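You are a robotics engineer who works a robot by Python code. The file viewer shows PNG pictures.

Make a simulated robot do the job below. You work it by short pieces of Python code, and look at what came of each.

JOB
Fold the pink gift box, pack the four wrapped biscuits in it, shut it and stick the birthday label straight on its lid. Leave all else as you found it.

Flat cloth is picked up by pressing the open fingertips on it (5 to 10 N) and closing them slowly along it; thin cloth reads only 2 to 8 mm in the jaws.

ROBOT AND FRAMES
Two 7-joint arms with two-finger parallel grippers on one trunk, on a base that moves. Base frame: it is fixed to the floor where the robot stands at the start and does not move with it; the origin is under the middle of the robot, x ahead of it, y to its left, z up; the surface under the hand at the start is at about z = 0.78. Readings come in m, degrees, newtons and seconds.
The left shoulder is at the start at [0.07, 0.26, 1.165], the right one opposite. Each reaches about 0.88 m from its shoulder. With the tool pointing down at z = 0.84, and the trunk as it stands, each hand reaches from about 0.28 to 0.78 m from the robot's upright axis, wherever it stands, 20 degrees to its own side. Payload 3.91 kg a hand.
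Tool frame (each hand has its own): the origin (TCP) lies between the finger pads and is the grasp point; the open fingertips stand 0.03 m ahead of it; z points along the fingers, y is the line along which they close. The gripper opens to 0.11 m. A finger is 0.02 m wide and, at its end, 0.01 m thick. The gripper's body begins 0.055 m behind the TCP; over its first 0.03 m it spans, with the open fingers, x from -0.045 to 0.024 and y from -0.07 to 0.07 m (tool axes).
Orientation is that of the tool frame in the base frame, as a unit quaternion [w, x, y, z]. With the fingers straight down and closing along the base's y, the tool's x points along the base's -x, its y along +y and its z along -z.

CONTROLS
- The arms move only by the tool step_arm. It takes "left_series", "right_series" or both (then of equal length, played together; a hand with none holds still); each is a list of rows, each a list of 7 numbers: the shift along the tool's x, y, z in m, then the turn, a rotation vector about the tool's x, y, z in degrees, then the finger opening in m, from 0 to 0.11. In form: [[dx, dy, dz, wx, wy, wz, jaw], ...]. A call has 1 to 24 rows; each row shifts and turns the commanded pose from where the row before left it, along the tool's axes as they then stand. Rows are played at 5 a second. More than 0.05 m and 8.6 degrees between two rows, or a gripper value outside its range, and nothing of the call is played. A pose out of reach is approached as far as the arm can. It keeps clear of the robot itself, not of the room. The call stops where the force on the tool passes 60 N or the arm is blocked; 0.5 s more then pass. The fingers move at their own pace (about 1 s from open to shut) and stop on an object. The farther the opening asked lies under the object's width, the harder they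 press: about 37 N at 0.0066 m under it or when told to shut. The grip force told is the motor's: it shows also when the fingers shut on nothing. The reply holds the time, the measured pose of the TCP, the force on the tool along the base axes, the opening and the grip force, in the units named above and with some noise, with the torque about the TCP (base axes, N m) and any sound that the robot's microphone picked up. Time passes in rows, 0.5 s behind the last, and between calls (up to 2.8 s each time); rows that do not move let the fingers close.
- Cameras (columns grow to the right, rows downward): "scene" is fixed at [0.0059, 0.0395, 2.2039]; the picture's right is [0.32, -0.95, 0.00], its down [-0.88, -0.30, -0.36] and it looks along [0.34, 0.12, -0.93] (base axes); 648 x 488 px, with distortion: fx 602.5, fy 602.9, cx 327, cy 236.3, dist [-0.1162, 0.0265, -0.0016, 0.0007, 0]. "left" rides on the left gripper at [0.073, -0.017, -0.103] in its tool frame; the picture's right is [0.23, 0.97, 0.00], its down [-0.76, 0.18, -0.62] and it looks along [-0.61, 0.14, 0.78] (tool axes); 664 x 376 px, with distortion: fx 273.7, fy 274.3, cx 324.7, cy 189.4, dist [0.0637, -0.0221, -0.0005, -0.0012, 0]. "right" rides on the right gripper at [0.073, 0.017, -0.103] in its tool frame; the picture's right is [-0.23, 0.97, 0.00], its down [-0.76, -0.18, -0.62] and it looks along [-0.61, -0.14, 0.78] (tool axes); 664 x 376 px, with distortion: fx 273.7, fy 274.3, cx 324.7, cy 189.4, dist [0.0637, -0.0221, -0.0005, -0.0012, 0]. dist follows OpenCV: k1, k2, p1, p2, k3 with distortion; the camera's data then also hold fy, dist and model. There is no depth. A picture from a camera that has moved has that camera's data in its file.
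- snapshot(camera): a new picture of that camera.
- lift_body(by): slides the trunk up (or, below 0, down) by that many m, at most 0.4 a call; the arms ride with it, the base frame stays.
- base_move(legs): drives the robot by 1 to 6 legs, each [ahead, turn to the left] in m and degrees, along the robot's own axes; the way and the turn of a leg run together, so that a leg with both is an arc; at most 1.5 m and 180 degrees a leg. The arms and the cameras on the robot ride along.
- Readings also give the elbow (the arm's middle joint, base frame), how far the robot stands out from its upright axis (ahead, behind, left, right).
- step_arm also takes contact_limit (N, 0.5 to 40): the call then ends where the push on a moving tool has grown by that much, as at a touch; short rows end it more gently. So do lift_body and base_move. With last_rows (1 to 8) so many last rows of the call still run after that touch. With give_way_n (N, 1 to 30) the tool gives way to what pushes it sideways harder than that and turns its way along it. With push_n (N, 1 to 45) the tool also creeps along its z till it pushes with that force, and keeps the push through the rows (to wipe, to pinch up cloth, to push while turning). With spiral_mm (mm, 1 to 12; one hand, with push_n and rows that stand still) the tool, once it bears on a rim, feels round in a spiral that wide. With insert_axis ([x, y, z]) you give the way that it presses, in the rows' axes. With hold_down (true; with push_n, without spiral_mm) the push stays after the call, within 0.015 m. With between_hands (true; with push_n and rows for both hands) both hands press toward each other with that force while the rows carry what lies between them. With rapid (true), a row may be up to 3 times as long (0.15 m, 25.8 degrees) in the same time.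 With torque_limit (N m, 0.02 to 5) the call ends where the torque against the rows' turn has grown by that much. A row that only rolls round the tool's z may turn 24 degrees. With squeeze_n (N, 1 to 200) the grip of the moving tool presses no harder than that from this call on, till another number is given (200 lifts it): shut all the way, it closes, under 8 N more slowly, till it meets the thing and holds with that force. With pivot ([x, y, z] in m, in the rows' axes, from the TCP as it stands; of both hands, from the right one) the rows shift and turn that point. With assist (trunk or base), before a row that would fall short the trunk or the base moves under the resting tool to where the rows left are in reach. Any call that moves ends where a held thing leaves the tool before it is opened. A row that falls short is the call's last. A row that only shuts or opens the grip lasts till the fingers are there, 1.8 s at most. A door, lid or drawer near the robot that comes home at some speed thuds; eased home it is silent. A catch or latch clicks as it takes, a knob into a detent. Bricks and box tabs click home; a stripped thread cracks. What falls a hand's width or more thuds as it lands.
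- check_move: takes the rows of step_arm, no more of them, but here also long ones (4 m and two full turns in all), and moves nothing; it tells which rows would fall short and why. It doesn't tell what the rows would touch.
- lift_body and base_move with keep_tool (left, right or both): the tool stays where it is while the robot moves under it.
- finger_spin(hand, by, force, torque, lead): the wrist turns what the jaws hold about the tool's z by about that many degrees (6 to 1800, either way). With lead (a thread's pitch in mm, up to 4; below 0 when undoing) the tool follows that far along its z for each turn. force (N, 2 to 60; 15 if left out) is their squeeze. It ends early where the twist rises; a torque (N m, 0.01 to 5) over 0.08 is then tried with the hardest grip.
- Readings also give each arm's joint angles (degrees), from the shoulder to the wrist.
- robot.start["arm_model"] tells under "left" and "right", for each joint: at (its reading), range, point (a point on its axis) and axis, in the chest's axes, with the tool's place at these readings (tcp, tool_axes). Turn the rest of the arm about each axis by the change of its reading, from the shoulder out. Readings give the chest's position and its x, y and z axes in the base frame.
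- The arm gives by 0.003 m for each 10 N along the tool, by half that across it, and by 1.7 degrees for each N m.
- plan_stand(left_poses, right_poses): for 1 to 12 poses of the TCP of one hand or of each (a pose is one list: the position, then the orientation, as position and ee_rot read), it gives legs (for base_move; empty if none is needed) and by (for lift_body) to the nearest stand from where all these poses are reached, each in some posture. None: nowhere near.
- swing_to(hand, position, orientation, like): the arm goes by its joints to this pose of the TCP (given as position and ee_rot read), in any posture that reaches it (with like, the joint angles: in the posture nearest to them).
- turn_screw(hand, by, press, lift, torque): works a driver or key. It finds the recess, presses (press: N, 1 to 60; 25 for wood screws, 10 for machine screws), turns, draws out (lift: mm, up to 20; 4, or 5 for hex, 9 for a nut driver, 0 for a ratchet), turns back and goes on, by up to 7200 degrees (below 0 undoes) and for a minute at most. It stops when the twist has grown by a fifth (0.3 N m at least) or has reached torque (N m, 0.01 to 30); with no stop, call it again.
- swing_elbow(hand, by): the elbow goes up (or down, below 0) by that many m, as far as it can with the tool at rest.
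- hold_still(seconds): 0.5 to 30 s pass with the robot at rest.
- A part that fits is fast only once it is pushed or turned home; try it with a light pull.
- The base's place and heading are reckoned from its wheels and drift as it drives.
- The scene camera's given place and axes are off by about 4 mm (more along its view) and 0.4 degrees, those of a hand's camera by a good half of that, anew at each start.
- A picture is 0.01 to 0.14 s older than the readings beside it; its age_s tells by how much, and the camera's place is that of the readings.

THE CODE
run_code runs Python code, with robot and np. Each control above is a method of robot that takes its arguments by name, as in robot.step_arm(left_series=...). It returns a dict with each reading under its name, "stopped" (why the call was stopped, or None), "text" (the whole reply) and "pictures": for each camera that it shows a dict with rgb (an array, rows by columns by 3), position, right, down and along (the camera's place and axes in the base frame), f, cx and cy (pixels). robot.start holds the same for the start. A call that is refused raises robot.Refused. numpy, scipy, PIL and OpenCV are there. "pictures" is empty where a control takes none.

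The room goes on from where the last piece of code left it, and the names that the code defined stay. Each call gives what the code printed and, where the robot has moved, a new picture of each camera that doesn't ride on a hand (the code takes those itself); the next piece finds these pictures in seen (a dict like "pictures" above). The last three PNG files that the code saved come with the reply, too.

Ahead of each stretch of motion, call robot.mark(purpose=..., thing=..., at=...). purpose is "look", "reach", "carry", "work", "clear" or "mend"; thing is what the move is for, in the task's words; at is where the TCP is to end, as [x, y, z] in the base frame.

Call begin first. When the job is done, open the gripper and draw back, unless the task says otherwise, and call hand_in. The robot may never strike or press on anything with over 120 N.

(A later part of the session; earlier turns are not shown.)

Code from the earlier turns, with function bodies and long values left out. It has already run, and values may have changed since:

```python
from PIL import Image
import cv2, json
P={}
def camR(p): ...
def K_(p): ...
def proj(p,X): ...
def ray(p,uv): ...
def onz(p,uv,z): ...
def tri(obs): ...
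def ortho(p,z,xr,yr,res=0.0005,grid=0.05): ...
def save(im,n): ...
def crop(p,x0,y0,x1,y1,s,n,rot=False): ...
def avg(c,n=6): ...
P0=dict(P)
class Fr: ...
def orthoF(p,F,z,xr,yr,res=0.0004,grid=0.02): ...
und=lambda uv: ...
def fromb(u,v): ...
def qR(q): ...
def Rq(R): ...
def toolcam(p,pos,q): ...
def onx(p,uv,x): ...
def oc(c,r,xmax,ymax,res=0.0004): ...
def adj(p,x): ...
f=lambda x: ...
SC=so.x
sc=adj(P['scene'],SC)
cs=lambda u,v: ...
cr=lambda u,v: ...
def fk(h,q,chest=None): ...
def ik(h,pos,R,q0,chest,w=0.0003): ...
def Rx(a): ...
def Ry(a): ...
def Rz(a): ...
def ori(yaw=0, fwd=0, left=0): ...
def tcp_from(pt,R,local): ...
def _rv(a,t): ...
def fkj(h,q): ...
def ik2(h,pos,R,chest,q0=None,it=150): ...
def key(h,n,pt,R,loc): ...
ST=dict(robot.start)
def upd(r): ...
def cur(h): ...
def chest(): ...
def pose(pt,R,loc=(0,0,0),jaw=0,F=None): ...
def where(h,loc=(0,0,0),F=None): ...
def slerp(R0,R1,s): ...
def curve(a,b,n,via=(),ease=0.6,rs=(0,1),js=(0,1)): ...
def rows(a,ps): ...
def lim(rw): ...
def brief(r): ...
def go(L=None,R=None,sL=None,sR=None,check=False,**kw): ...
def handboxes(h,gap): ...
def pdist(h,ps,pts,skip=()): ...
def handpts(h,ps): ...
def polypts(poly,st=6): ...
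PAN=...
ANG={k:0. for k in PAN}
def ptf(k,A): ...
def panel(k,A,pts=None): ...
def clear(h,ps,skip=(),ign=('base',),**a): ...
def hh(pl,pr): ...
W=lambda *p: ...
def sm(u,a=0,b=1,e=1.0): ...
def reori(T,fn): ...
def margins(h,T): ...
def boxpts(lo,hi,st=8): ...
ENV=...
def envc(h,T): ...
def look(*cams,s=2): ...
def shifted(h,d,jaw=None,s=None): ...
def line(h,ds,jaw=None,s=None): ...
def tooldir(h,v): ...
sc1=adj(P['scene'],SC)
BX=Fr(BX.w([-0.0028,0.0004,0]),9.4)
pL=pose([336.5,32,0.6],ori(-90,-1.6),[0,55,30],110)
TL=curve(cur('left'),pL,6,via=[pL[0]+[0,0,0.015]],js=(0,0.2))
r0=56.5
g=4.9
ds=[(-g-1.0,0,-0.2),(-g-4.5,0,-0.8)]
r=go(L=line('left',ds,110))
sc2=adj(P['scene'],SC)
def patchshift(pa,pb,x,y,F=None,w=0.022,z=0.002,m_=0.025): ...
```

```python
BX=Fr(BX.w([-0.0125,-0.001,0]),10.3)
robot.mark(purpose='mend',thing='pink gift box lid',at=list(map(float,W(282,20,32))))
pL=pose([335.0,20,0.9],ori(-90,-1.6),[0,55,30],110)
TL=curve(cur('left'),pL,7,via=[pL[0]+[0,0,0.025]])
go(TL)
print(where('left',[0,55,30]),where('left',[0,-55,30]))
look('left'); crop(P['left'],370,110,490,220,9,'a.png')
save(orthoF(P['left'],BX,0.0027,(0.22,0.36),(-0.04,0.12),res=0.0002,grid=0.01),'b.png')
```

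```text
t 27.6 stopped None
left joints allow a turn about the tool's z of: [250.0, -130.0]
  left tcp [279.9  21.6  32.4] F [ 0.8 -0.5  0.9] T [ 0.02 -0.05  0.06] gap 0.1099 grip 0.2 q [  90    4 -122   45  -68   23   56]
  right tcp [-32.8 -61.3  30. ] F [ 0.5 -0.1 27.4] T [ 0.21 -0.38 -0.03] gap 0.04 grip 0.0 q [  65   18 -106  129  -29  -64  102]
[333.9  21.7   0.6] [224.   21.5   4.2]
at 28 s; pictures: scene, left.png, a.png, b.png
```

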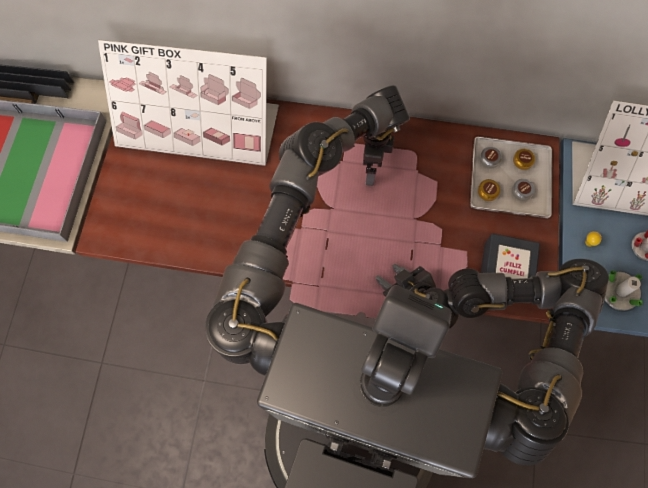

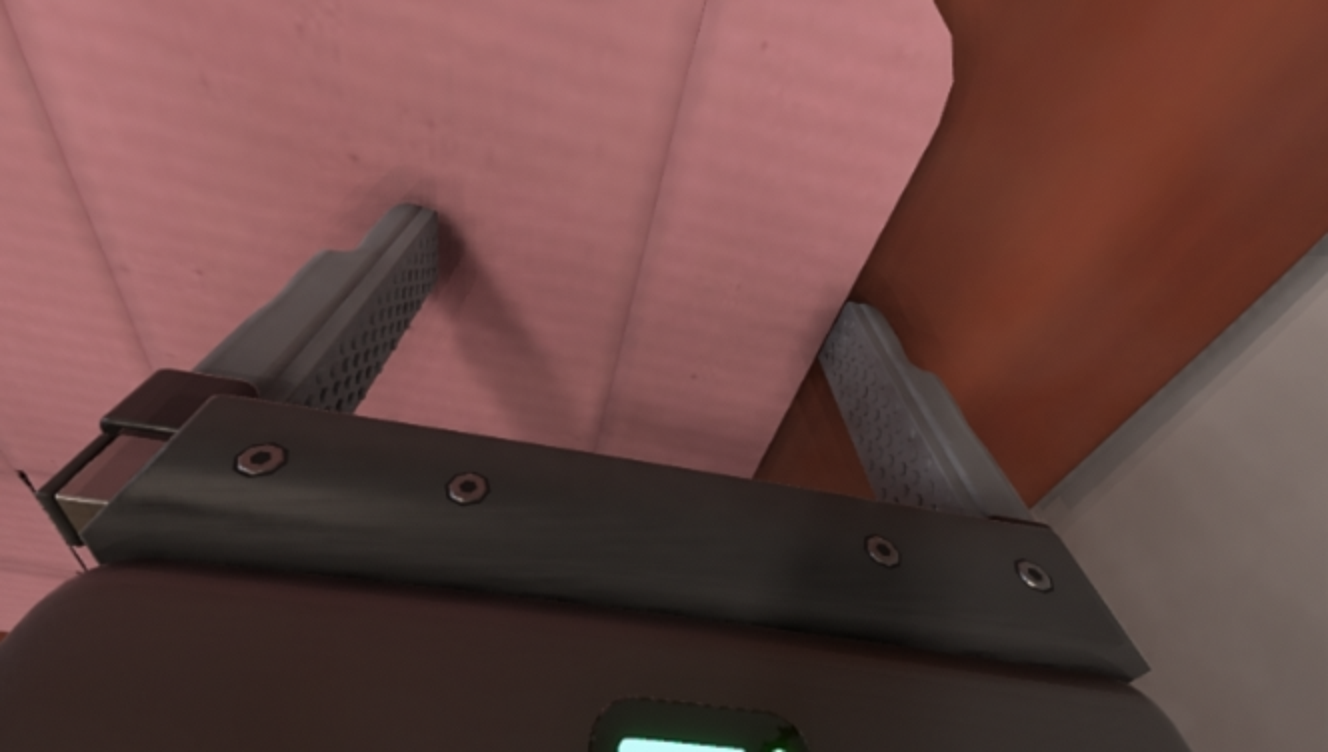

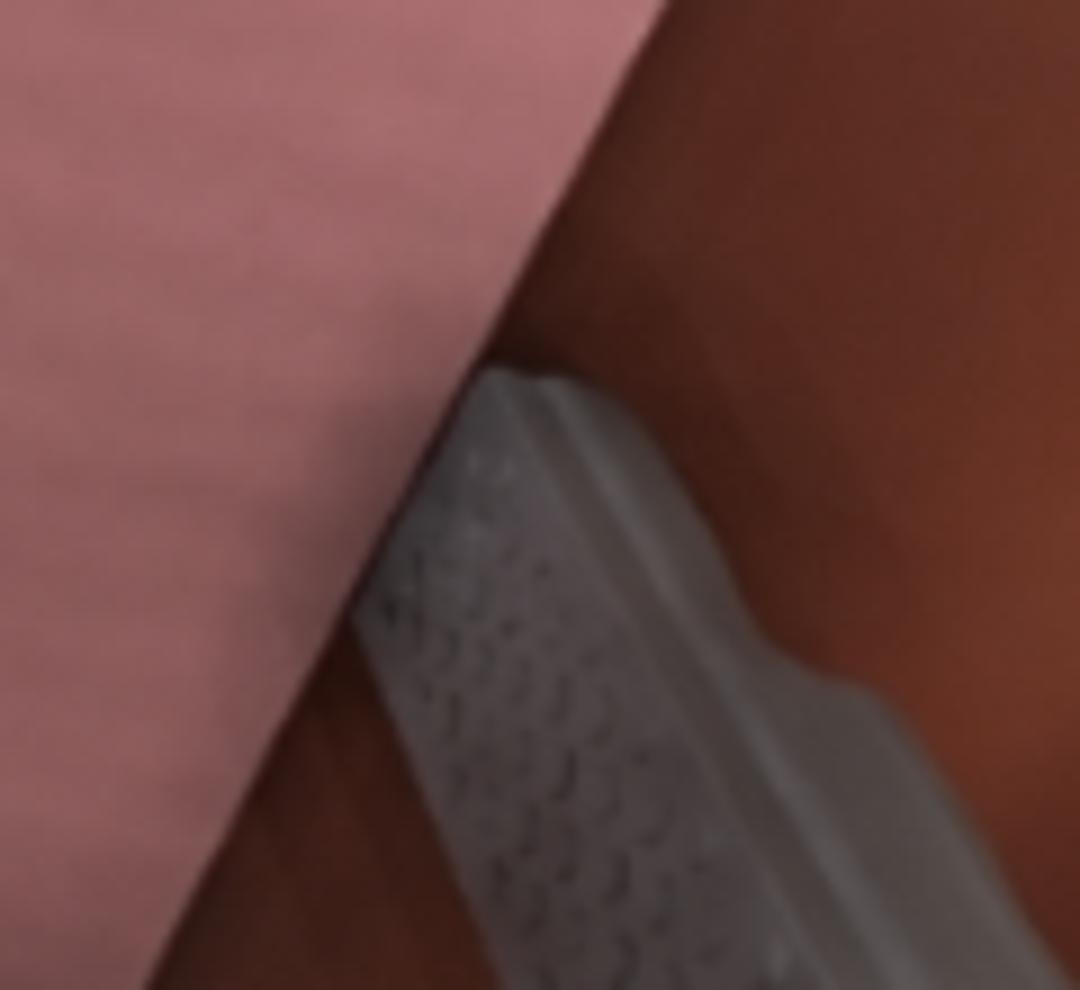

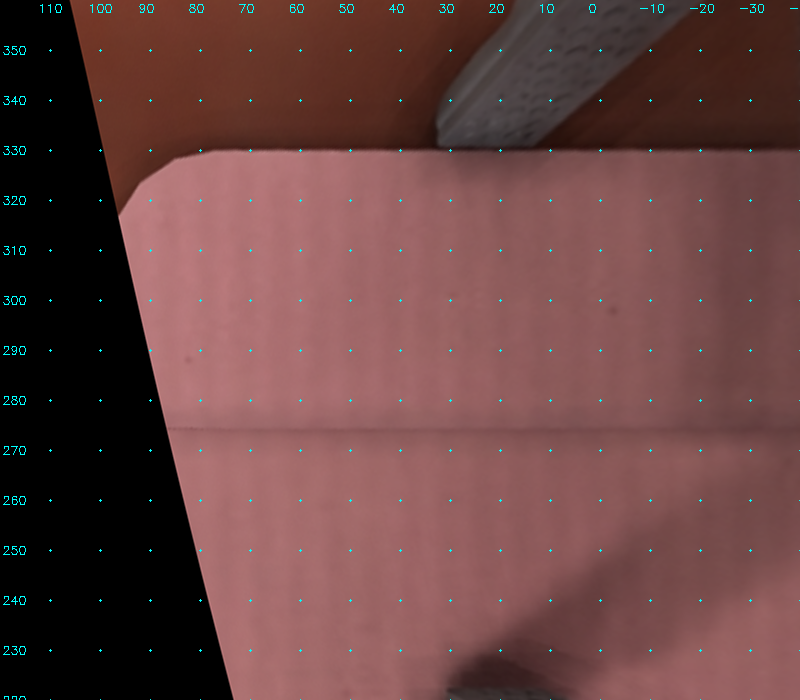

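```python
robot.mark(purpose='work',thing='pink gift box lid and back wall (fold up)',at=list(map(float,W(150,21,255))))
r0=258.
def arc(phis,p0=0): 
    f=lambda a:np.array([r0*np.cos(np.radians(a))+1.0*np.sin(np.radians(a)),0,r0*np.sin(np.radians(a))])
    return [f(a)-f(p0) for a in phis]
ds=[(0,0,-0.3),(0,0,-0.6),(0,0,-0.7),(0,0,-0.7)]+arc([0.6,2,4,6.5,9,11.5])
r=go(L=line('left',ds,110),push_n=4.5,insert_axis=tooldir('left',(-1,0,0)),hold_down=True)
print(where('left',[0,55,30])); print([l for l in r['text'].split('\n') if 'press' in l])
s1=robot.snapshot(camera='left')['pictures']['left']; Image.fromarray(s1['rgb']).resize((1328,752),Image.BICUBIC).save('a.png')
F=BX.R.T@np.array(ST['left_wrist_force']); tip=where('left',[0,55,30]); rad=np.hypot(tip[0]-74.5,tip[2]-1.5); print('radius',rad)
if F[0]>1.8 and rad>251:
    ph=np.degrees(np.arctan2(tip[2]-1.0,tip[0]-74.5))
    r=go(L=line('left',arc(np.linspace(ph,62,15)[1:],ph),110),push_n=4.0,insert_axis=tooldir('left',(-np.cos(np.radians(38)),0,-np.sin(np.radians(38)))),hold_down=True)
    tip=where('left',[0,55,30]); print(tip,np.hypot(tip[0]-74.5,tip[2]-1.5))
look('left','right')
```

```text
t 30.1 stopped None
left joints allow a turn about the tool's z of: [250.0, -120.0]
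  left tcp [272.4  20.6  84.7] F [ 1.4 -0.6 -0.4] T [ 0.04 -0.08  0.01] gap 0.1099 grip 0.2 q [  95    7 -118   53  -72   22   58]
  right tcp [-32.8 -61.3  30. ] F [ 0.6  0.3 28.6] T [ 0.23 -0.4   0.02] gap 0.04 grip 0.1 q [  65   18 -106  129  -29  -64  102]
[326.4  20.9  53.1]
['left_still pressing with: 4.5', 'right_still pressing with: 28']
radius 257.13064772601496
at 30 s; pictures: scene, a.png, left.png, right.png
```

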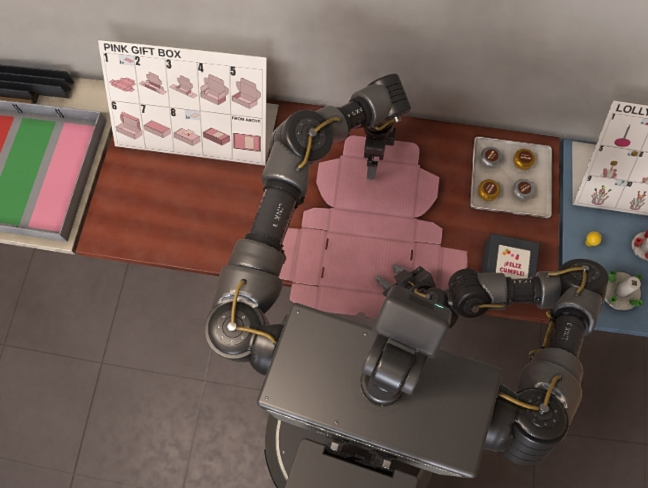

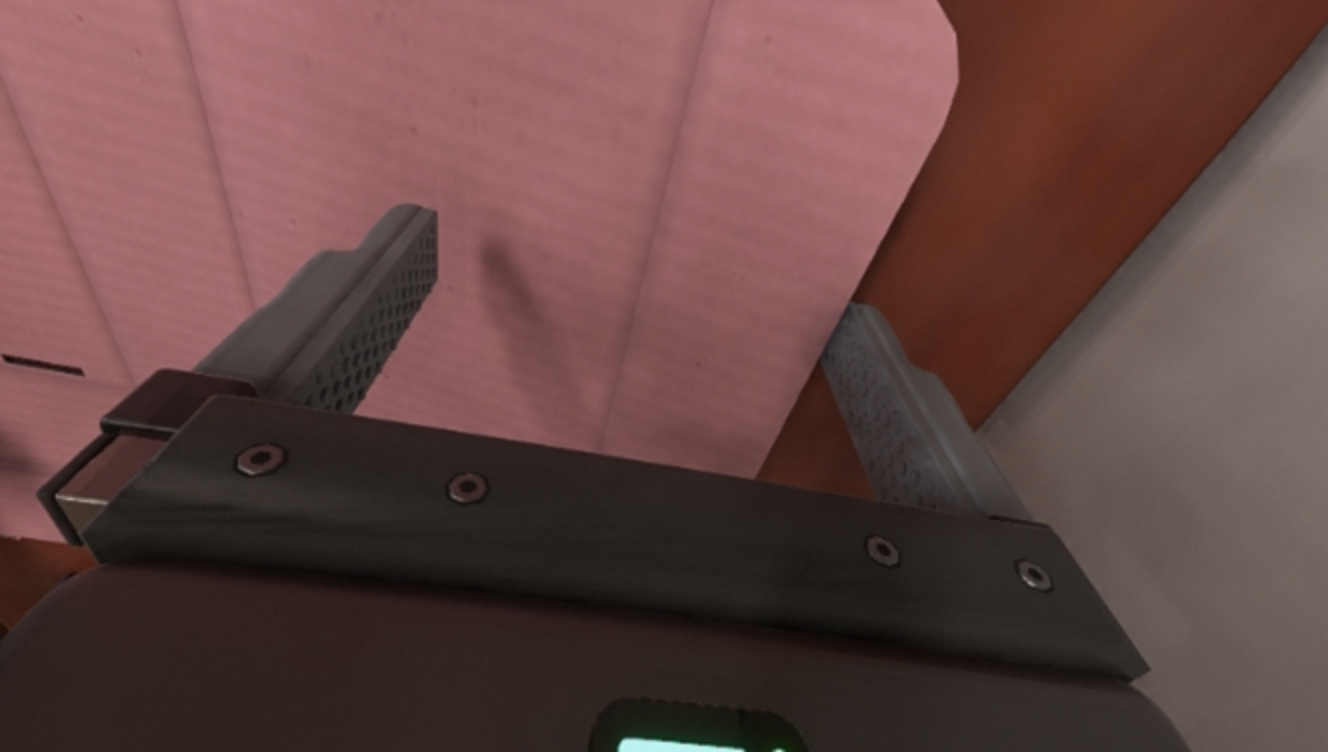

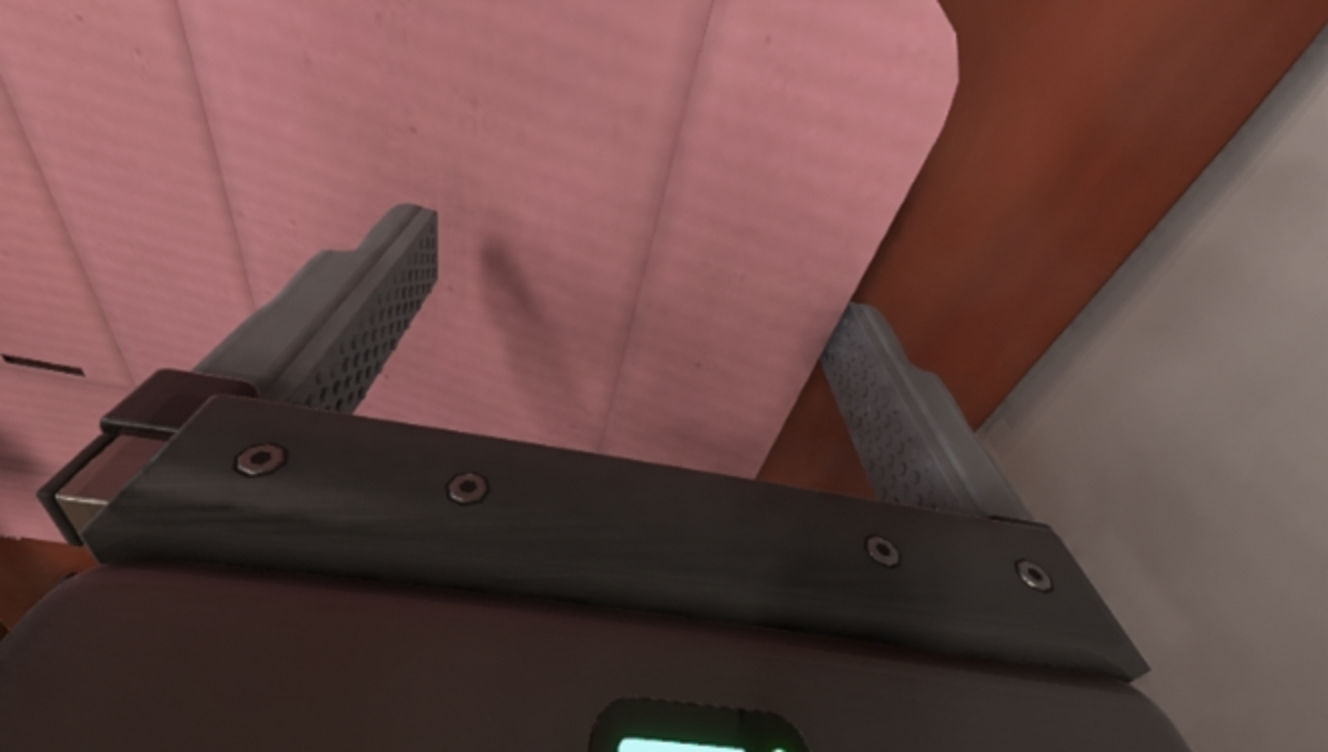

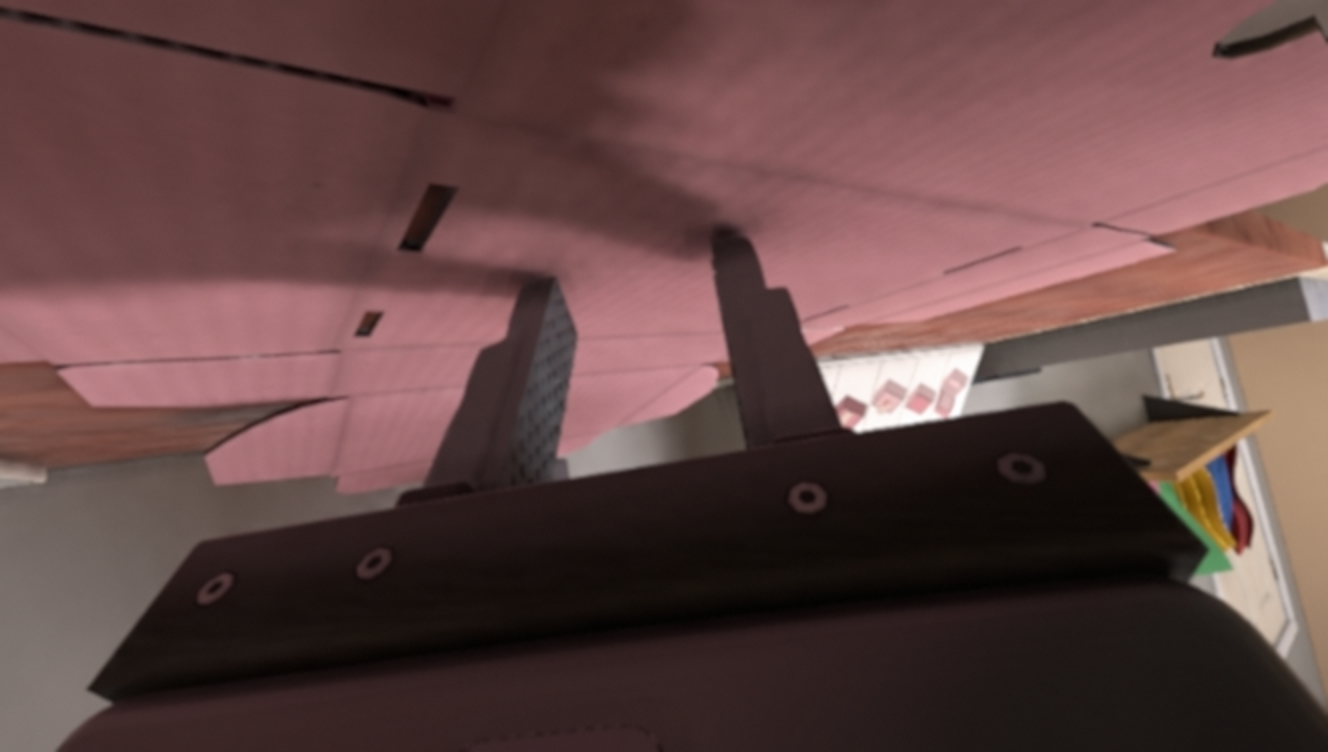

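```python
tip=where('left',[0,55,30]); ph=np.degrees(np.arctan2(tip[2]-1.0,tip[0]-74.5)); print(ph)
phis=ph+(62-ph)*sm(np.arange(1,19)/18,e=0.5)
T=line('left',arc(phis,ph),110); print(margins('left',T)[0])
r=go(L=T,push_n=4.0,insert_axis=tooldir('left',(-np.cos(np.radians(35)),0,-np.sin(np.radians(35)))),hold_down=True)
tip=where('left',[0,55,30]); print(tip,np.hypot(tip[0]-74.5,tip[2]-1.5))
look('left','right')
```

```text
11.68560847474011
[18, 19, 19, 19, 19, 19, 20, 20, 20, 20, 20, 20, 21, 21, 22, 22, 22, 23]
t 34.2 stopped None
left joints allow a turn about the tool's z of: [270.0, -80.0]
  left tcp [130.8  20.8 252.3] F [-0.   0.4  0.2] T [ 0.03 -0.01 -0.03] gap 0.1099 grip 0.0 q [ 113   20 -100  100  -85   22   90]
  right tcp [-33.8 -64.1  30.4] F [-1.1 -0.8 28. ] T [ 0.24 -0.41 -0.01] gap 0.04 grip 0.1 q [  65   18 -106  129  -29  -64  102]
[184.9  21.1 220.7] 245.43186427194004
at 34 s; pictures: scene, left.png, right.png
```

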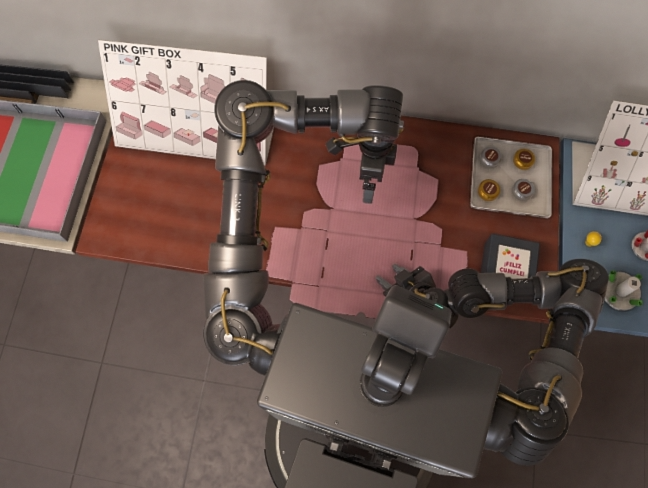

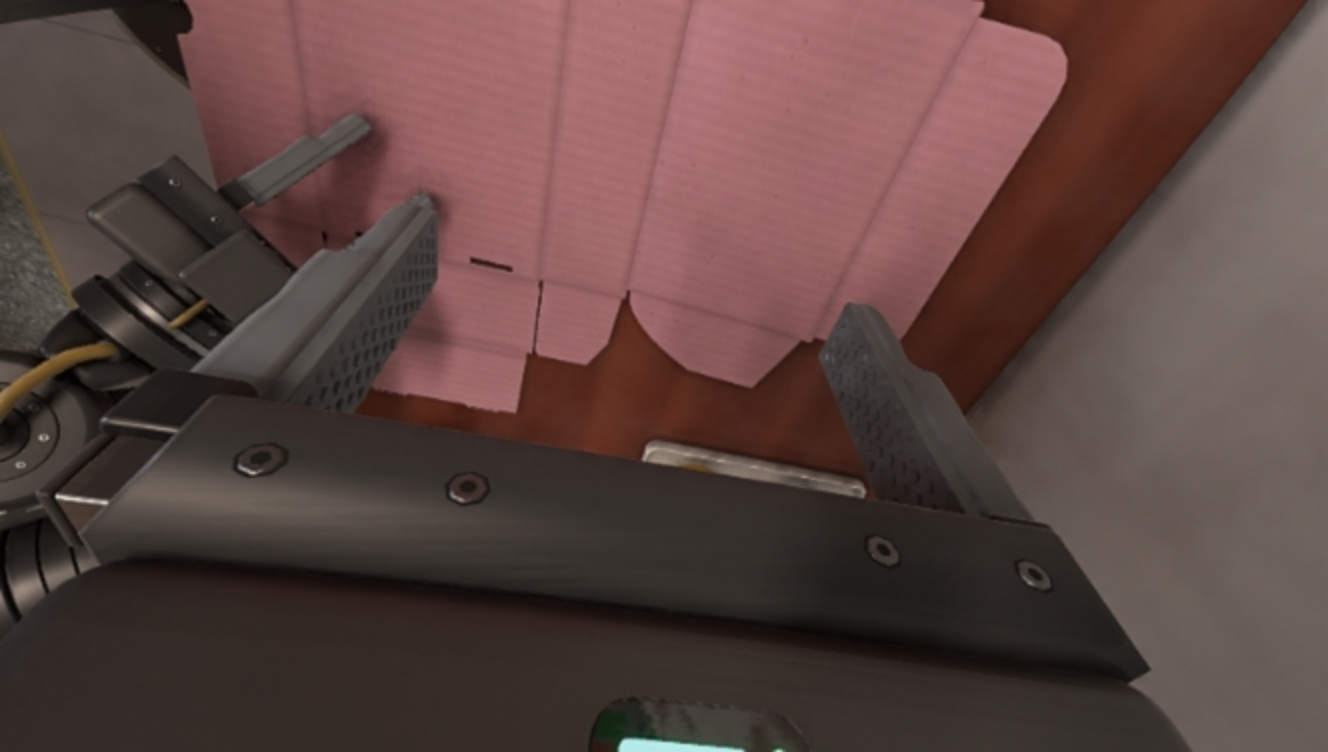

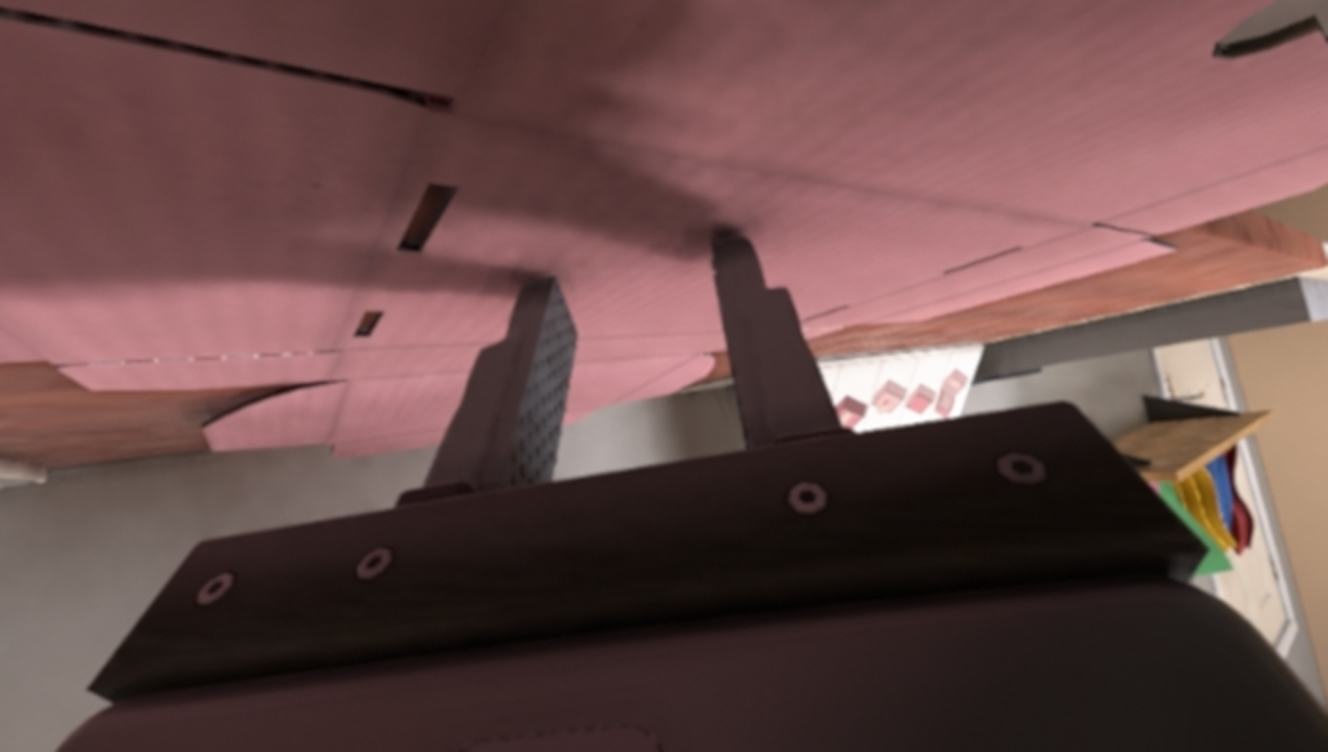

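```python
def overlay(p,A=None,s=2,names=None,zoff=1.3):
    A=dict(ANG,**(A or {})); im=cv2.resize(p['rgb'],None,fx=s,fy=s,interpolation=cv2.INTER_CUBIC)
    for k in names or PAN:
        poly=np.array(PAN[k][3],float); o=[]
        for a,b in zip(poly,np.roll(poly,-1,0)): o+=list(np.linspace(a,b,int(np.linalg.norm(b-a)/4)+2))
        uv=(proj(p,panel(k,A,np.c_[np.array(o),np.full(len(o),zoff)]))+0.5)*s-0.5
        for u,v in uv:
            if 0<=u<im.shape[1] and 0<=v<im.shape[0]: cv2.circle(im,(int(round(u)),int(round(v))),1,(0,255,0),-1)
    return im
P['scene']=avg('scene'); sc3=adj(P['scene'],SC)
h2=lambda u,v:((u+.5)/2-.5,(v+.5)/2-.5)
for n,a,b in[('wing R far corner',(752,387),(212,451)),('ear R',(587,365),(87,391)),('lid R corner',(815,341),(333,446)),('notch',(627,291),(335,381))]:
    X,e=tri([(P['left'],h2(*a)),(P['right'],h2(*b))]); print(n,(BX.l(X)*1000).round(1),e)
save(overlay(P['left'],dict(lid=7)),'a.png'); save(overlay(P['right'],dict(lid=7)),'b.png'); save(overlay(sc3,dict(lid=7),4)[450:1350,950:2000],'c.png')
print(ST['chest position'],ST['chest axes'],ST['robot x, y, heading'])
```

```text
wing R far corner [ 248.7 -155.4   15.8] [array([-0.2,  0.8]), array([ 1.2, -0.8])]
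ear R [ 118.6 -177.9    1.7] [array([-0.2,  1. ]), array([ 2.7, -1.6])]
lid R corner [275.8 -99.1  20.6] [array([-0. ,  0.2]), array([ 0.2, -0.1])]
notch [ 136.8 -106.2    0.6] [array([-0.1,  1.9]), array([ 3. , -1.8])]
[0.0881, -0.0003, 1.1651] [[1.0, -0.0015, 0.0018], [0.0015, 1.0, 0.0002], [-0.0018, -0.0002, 1.0]] [0.0907, 0.0009, -0.1]
at 34 s; pictures: a.png, b.png, c.png
```

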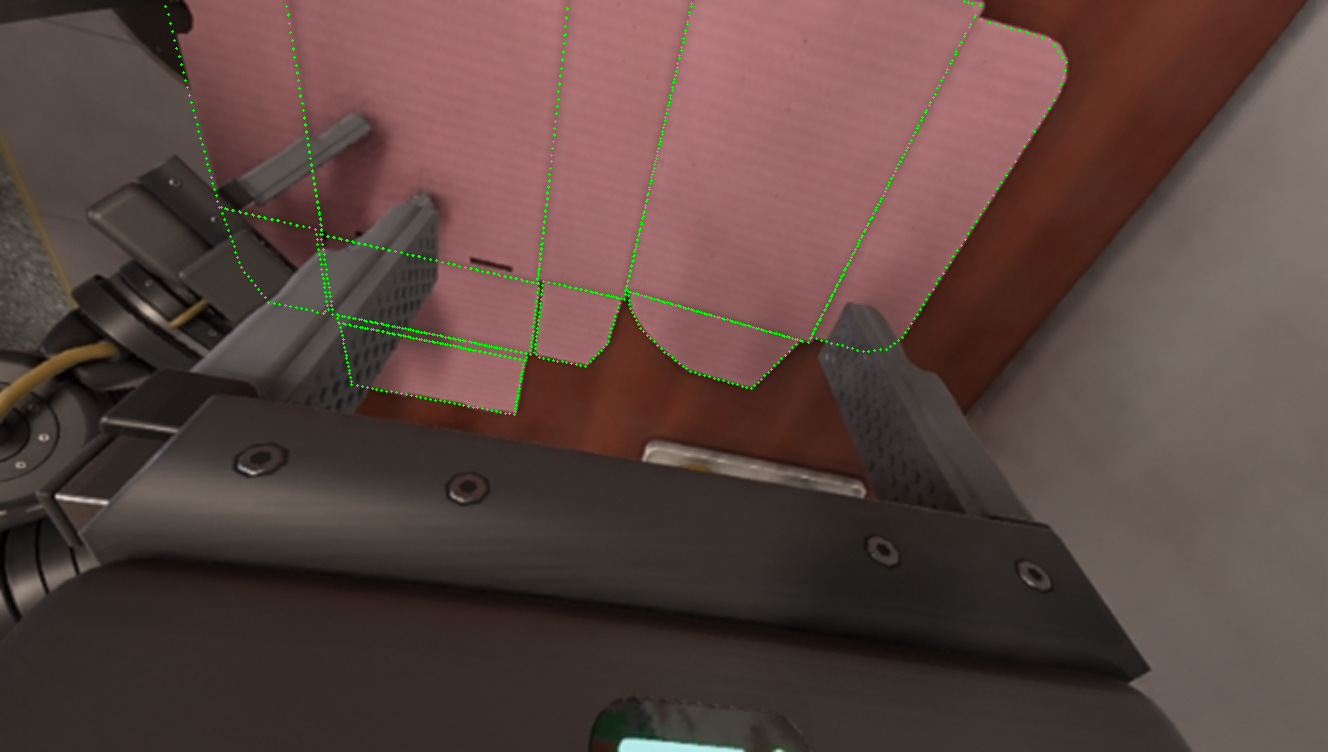

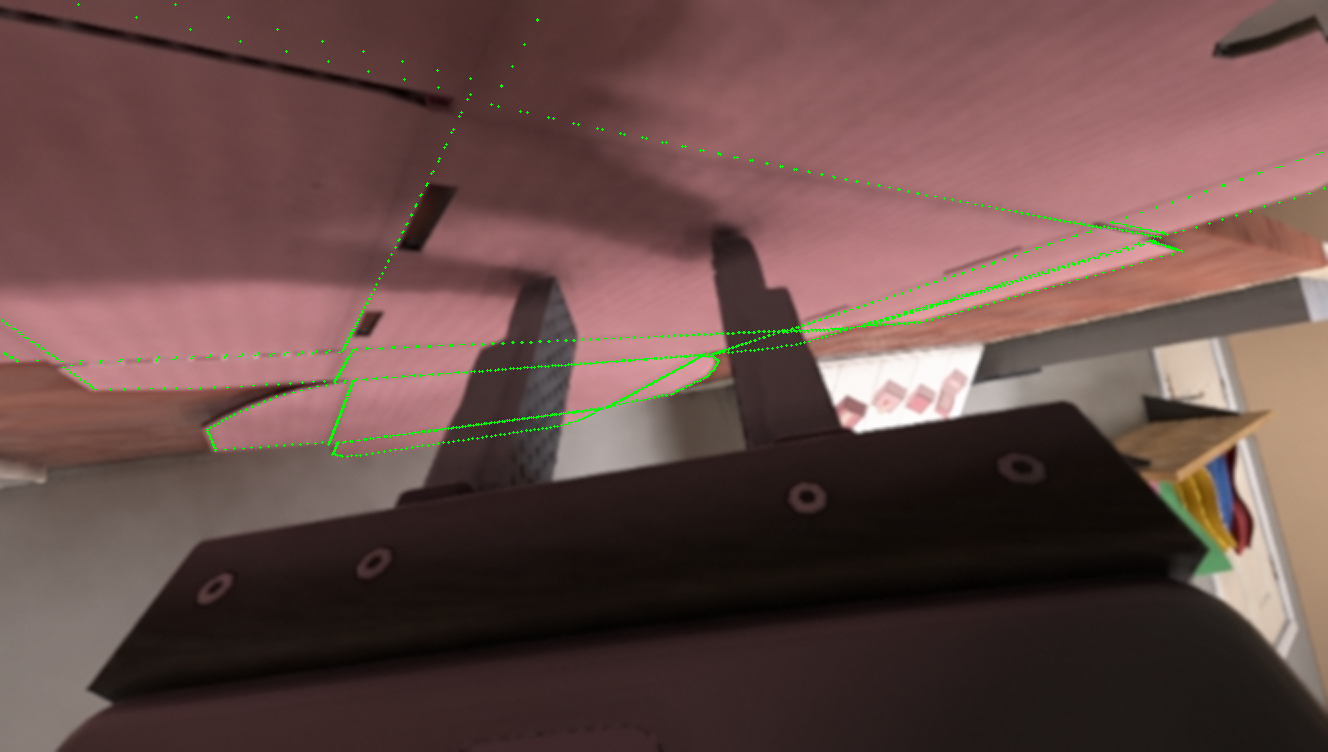

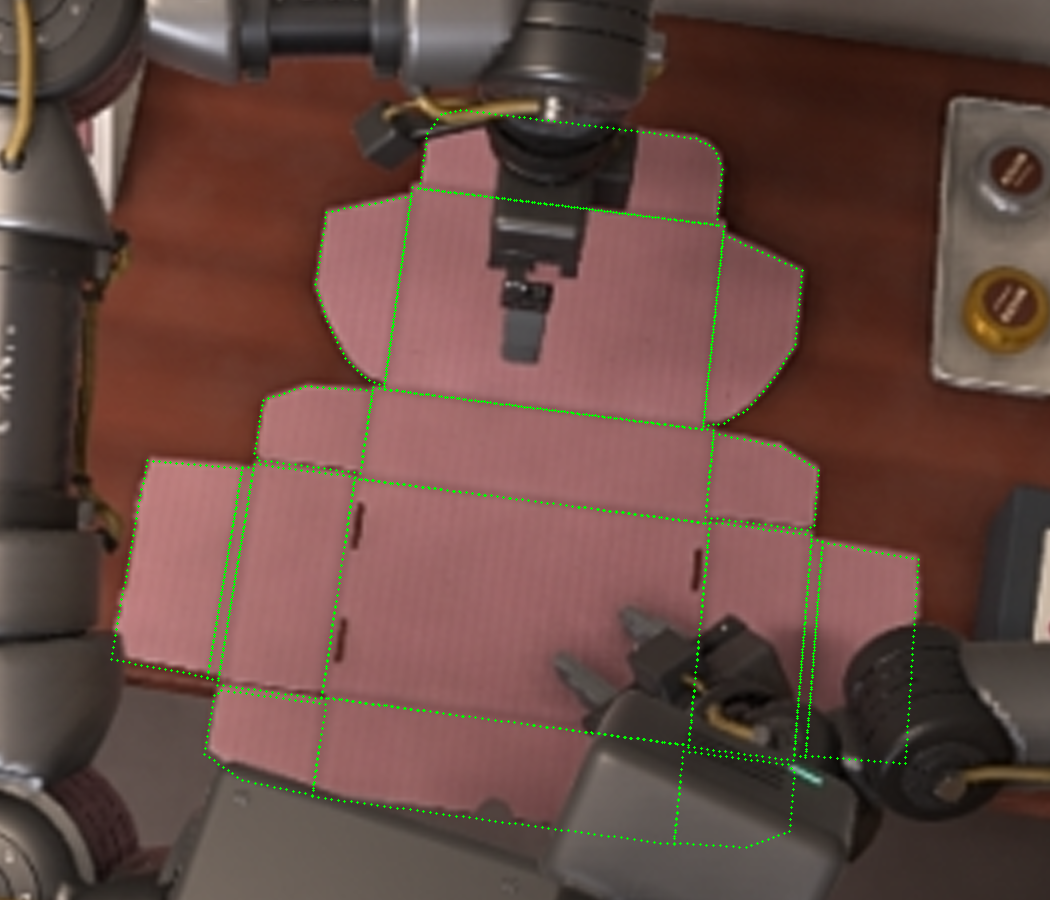

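```python
# refine model dims: front crease at -69
for k in list(PAN):
    par,hp,ax,poly=PAN[k]
    if k=='front' or k.startswith('fear'): poly=[(x+3.5,y) for x,y in poly]; hp=(hp[0]+3.5,hp[1]) if k=='front' else hp
    elif k=='base' or k[:-1] in('side','top','in'): poly=[(x+3.5 if x<0 else x+0.5,y) for x,y in poly]
    PAN[k]=(par,hp,ax,poly)
PP={k:polypts(v[3]) for k,v in PAN.items()}
ANG['lid']=7.
c1,e=tri([(P0['left'],h2(1131,685)),(sc,h2(533,114))]); print(c1,BX.l(c1),e)
c0=onz(P0['left'],h2(988,306),0.78)[0]; c0l=onz(sc,h2(230,293),0.78)[0]; print(BX.l(c0),BX.l(c0l))
ENV['card']=np.array([c0+(c1-c0)*a+(c0l-c0)*b for a in np.linspace(0,1,25) for b in np.linspace(0,1,30)])
def armclear(h,ps,pts_,q0=None):
    q,e,m,J=ik2(h,ps[0],ps[1],chest(),q0=q0,it=80); a,b=J[3],J[4]
    t=np.clip((pts_-a)@(b-a)/((b-a)@(b-a)),0,1); d=np.linalg.norm(pts_-a-t[:,None]*(b-a),axis=1).min()
    return q.round(0),round(m),round(d*1000-55),(BX.l(b)*1000).round(0),(BX.l(a)*1000).round(0)
for yaw,t in[(0,50),(0,60),(20,55),(30,55),(30,65)]:
    R=Rz(yaw)@ori(0,0,-t); zt=9*np.sin(np.radians(t))+2.5
    ps=pose([308,97-(21-zt)*np.tan(np.radians(t))+2,zt],R,[0,55,30],110)
    print(yaw,t,envc('left',[ps]),armclear('left',ps,ENV['card']),clear('left',ps))
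```

```text
[0.7819044  0.46230785 1.04475246] [0.36936572 0.30161587 0.26475246] [array([-9.2,  8.8]), array([-4.6,  5.1])]
[0.23958218 0.29763552 0.        ] [0.24120683 0.71468831 0.        ]
0 50 (11.7, 'card', 0) (array([ 78.,  34., -93.,  57., -45.,  38., 133.]), 39, 45, array([276., 243., 259.]), array([ 71., 341., 315.])) [(1.4, 'f+', 'tuck'), (26.0, 'f+', 'lid')]
0 60 (-7.8, 'card', 0) (array([ 73.,  36., -88.,  54., -41.,  45., 130.]), 42, 24, array([272., 270., 232.]), array([ 61., 351., 292.])) [(1.2, 'f+', 'tuck'), (26.0, 'f+', 'lid')]
20 55 (28.5, 'card', 0) (array([ 61.,  42., -66.,  74., -43.,  12., 143.]), 29, 63, array([226., 272., 232.]), array([ 26., 393., 252.])) [(-1.5, 'f+', 'tuck'), (17.4, 'F+', 'lid')]
30 55 (55.7, 'card', 0) (array([ 57.,  43., -62.,  82., -39.,  -1., 151.]), 21, 81, array([202., 268., 225.]), array([ 12., 404., 236.])) [(-2.5, 'f+', 'tuck'), (11.8, 'F+', 'lid')]
30 65 (44.7, 'card', 0) (array([ 49.,  45., -58.,  83., -29.,   5., 147.]), 25, 81, array([181., 286., 189.]), array([-11., 418., 212.])) [(-1.5, 'F+', 'tuck'), (8.6, 'F+', 'lid')]
at 34 s; pictures: none, as the robot has not moved
```

```python
def hookpose(phi,s,yaw,t,r=226,y=97):
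    a=np.radians(phi); return pose([73+r*np.cos(a),y,1+r*np.sin(a)],Rz(yaw)@ori(0,0,-t),[10,55,30-s],110)
h0=hookpose(5.6,24,28,62)
lowz=lambda h,ps:(BX.l(handpts(h,ps))[:,2].min()*1000).round(1)
print('low',lowz('left',h0),envc('left',[h0]),clear('left',h0),BX.l(h0[0]+h0[1]@np.array([0,.055,.03]))*1000)
pre=(h0[0]+BX.R@np.array([-0.47,0.88,0])*0.030+[0,0,0.003],h0[1],0.11)
TL=curve(cur('left'),pre,20,via=[W(170,120,230),pre[0]+[0,0,0.08]])
print(envc('left',TL),[clear('left',p)[0] for p in TL[-6:]],margins('left',TL)); go(TL,check=True)
SW=[]
for phi in np.linspace(5.6,100,22)[1:]:
    u=sm(phi,35,100); SW.append(hookpose(phi,24+16*sm(phi,45,85),28-38*u,62-4*u))
print(margins('left',[pre,h0]+SW),envc('left',SW),lim(rows(h0,SW)))
for phi,p in list(zip(np.linspace(5.6,100,22)[1:],SW))[::3]: print(round(phi),clear('left',p,back=phi-13,lid=20),clear('left',p,back=phi-13,lid=20,ign=('tuck',))[0],hh(p,cur('right')),clear('right',cur('right'),back=phi-13,lid=20,ign=('base','front','sideR'))[0])
```

```text
low 3.8 (33.7, 'card', 0) [(-1.3, 'f+', 'tuck'), (20.6, 'F+', 'lid')] [316.6993192   82.98440079  11.78641784]
(25.7, 'card', 16) [(43.2, 'f+', 'tuck'), (31.5, 'f+', 'tuck'), (22.0, 'f+', 'tuck'), (14.4, 'f+', 'tuck'), (9.7, 'f+', 'tuck'), (9.6, 'f+', 'tuck')] ([15, 24, 24, 25, 26, 27, 28, 30, 32, 35, 38, 41, 39, 35, 31, 29, 27, 27, 27, 28], array([ 48.,  47., -51.,  82., -38.,   6., 144.]))
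left_series 20 (np.float64(0.0195), np.float64(8.23))
every row is in reach
([22, 26, 27, 27, 26, 24, 22, 19, 16, 14, 12, 10, 9, 8, 8, 8, 7, 7, 6, 6, 5, 3, 1], array([ 62.,  57., -43., 131., -60.,  21., 171.])) (41.8, 'card', 0) (np.float64(0.0198), np.float64(3.95))
10 [(5.1, 'F+', 'tuck'), (23.0, 'F+', 'lid')] (23.0, 'F+', 'lid') (np.float64(282.1), 'cam') (26.1, 'cam', 'fearR')
24 [(5.1, 'F+', 'tuck'), (21.9, 'F+', 'lid')] (21.9, 'F+', 'lid') (np.float64(294.8), 'cam') (26.1, 'cam', 'fearR')
37 [(5.2, 'F+', 'tuck'), (20.5, 'F+', 'lid')] (20.5, 'F+', 'lid') (np.float64(294.1), 'cam') (26.1, 'cam', 'fearR')
51 [(5.7, 'F+', 'tuck'), (19.5, 'F+', 'lid')] (19.5, 'F+', 'lid') (np.float64(295.7), 'f+') (26.1, 'cam', 'fearR')
64 [(6.5, 'F+', 'tuck'), (17.6, 'F+', 'lid')] (17.6, 'F+', 'lid') (np.float64(269.3), 'f+') (26.1, 'cam', 'fearR')
78 [(7.0, 'F+', 'tuck'), (9.8, 'f+', 'lid')] (9.8, 'f+', 'lid') (np.float64(232.8), 'f+') (26.1, 'cam', 'fearR')
91 [(-0.5, 'f+', 'tuck'), (-0.1, 'f+', 'lid')] (-0.1, 'f+', 'lid') (np.float64(197.3), 'f+') (26.1, 'cam', 'fearR')
at 34 s; pictures: scene
```

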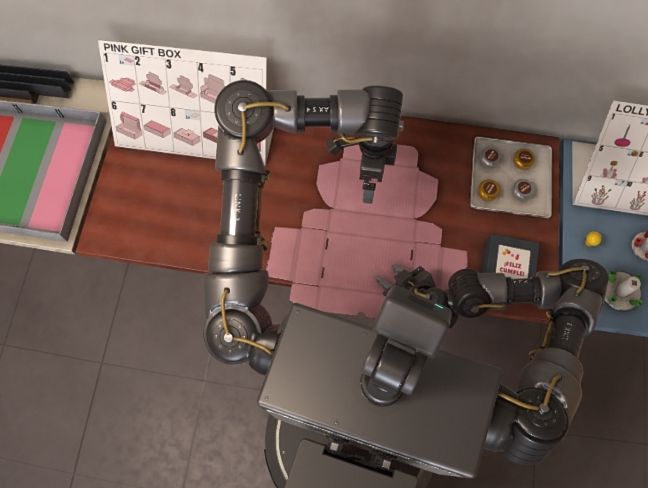

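```python
TL=curve(cur('left'),pre,21,via=[W(150,100,220),pre[0]+[-0.03,-0.01,0.07]])
print(envc('left',TL),min(clear('left',p)[0] for p in TL))
robot.mark(purpose='reach',thing='pink gift box lid',at=list(map(float,h0[0])))
go(TL); print(BX.l(pre[0])*1000,where('left',[0,55,30]),lowz('left',cur('left')))
look('left'); save(overlay(P['left']),'left.png')
```

```text
(29.0, 'card', 19) (9.3, 'f+', 'tuck')
t 38.7 stopped None
left joints allow a turn about the tool's z of: [350.0, -20.0]
  left tcp [303.1 109.3  73.9] F [ 0.2 -0.4  0.1] T [ 0.02 -0.    0.  ] gap 0.1099 grip 0.1 q [ 60  51 -77  84 -21  11 154]
  right tcp [-34.1 -64.   30.4] F [ 0.9 -0.7 28.4] T [ 0.2  -0.36 -0.02] gap 0.04 grip 0.2 q [  64   19 -106  129  -28  -64  101]
[302.28595076 109.97376109  77.43268233] [303.5 108.6  11.3] 3.3
at 39 s; pictures: scene, left.png
```

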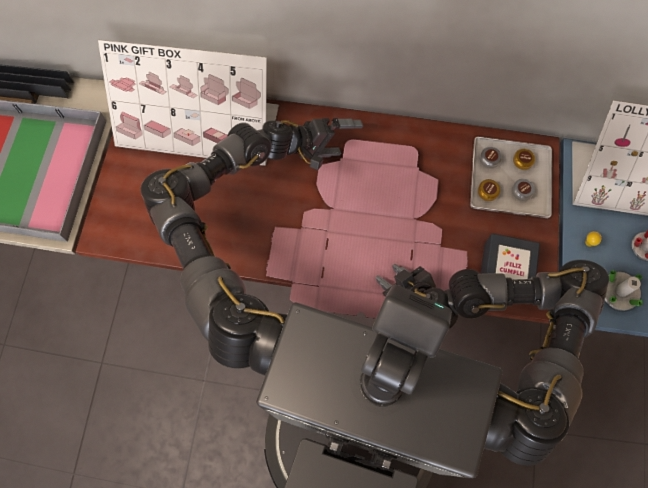

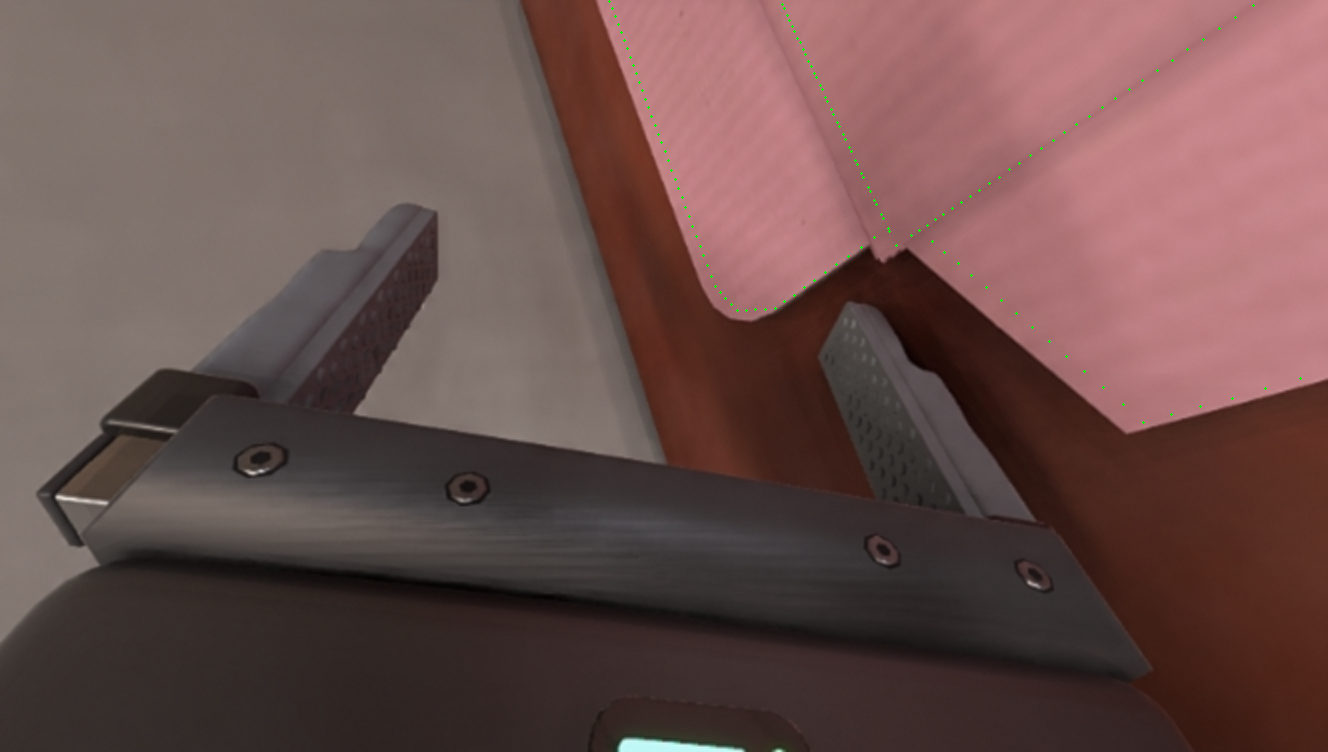

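```python
def sweep(phi):
    u=sm(phi,20,100,0.7); return hookpose(phi,25+15*sm(phi,45,85),28-52*u,62-4*u,r=227-4*sm(phi,10,50))
a=cur('left'); h1=sweep(5.7)
T=curve(a,h1,3,ease=0.2)+[sweep(p) for p in [7.5,10.5,14.5,19,24,29,34,39,44,48,51]]
T2=[sweep(p) for p in np.linspace(51,102,11)[1:]]
print(margins('left',T+T2),envc('left',T+T2),lim(rows(a,T+T2)))
r=robot.check_move(left_series=rows(a,T+T2)); print(r['text'])
if 'every row' in r['text']:
    robot.mark(purpose='work',thing='pink gift box lid and back wall (fold up)',at=list(map(float,T2[-1][0])))
    go(T); look('left','right'); P['scene']=avg('scene',3)
    A=dict(back=38,lid=18); save(overlay(P['left'],A),'left.png'); save(overlay(P['right'],A),'right.png')
```

```text
([22, 26, 29, 30, 30, 29, 27, 25, 23, 21, 20, 19, 18, 18, 17, 17, 17, 17, 17, 16, 16, 15, 14, 12], array([ 75.,  58., -63., 126., -53.,  32., 160.])) (29.3, 'card', 0) (np.float64(0.0225), np.float64(4.48))
every row is in reach
t 42.0 stopped None
left joints allow a turn about the tool's z of: [350.0, -10.0]
  left tcp [226.7  77.  227.8] F [ 1.1  1.6 -1.9] T [ 0.04 -0.06 -0.05] gap 0.1099 grip 0.2 q [ 78  56 -76 100 -40  19 161]
  right tcp [-33.8 -63.9  30.4] F [-0.7  1.  27.3] T [ 0.19 -0.39  0.  ] gap 0.04 grip 0.1 q [  65   18 -106  129  -29  -64  103]
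at 42 s; pictures: scene, left.png, right.png
```

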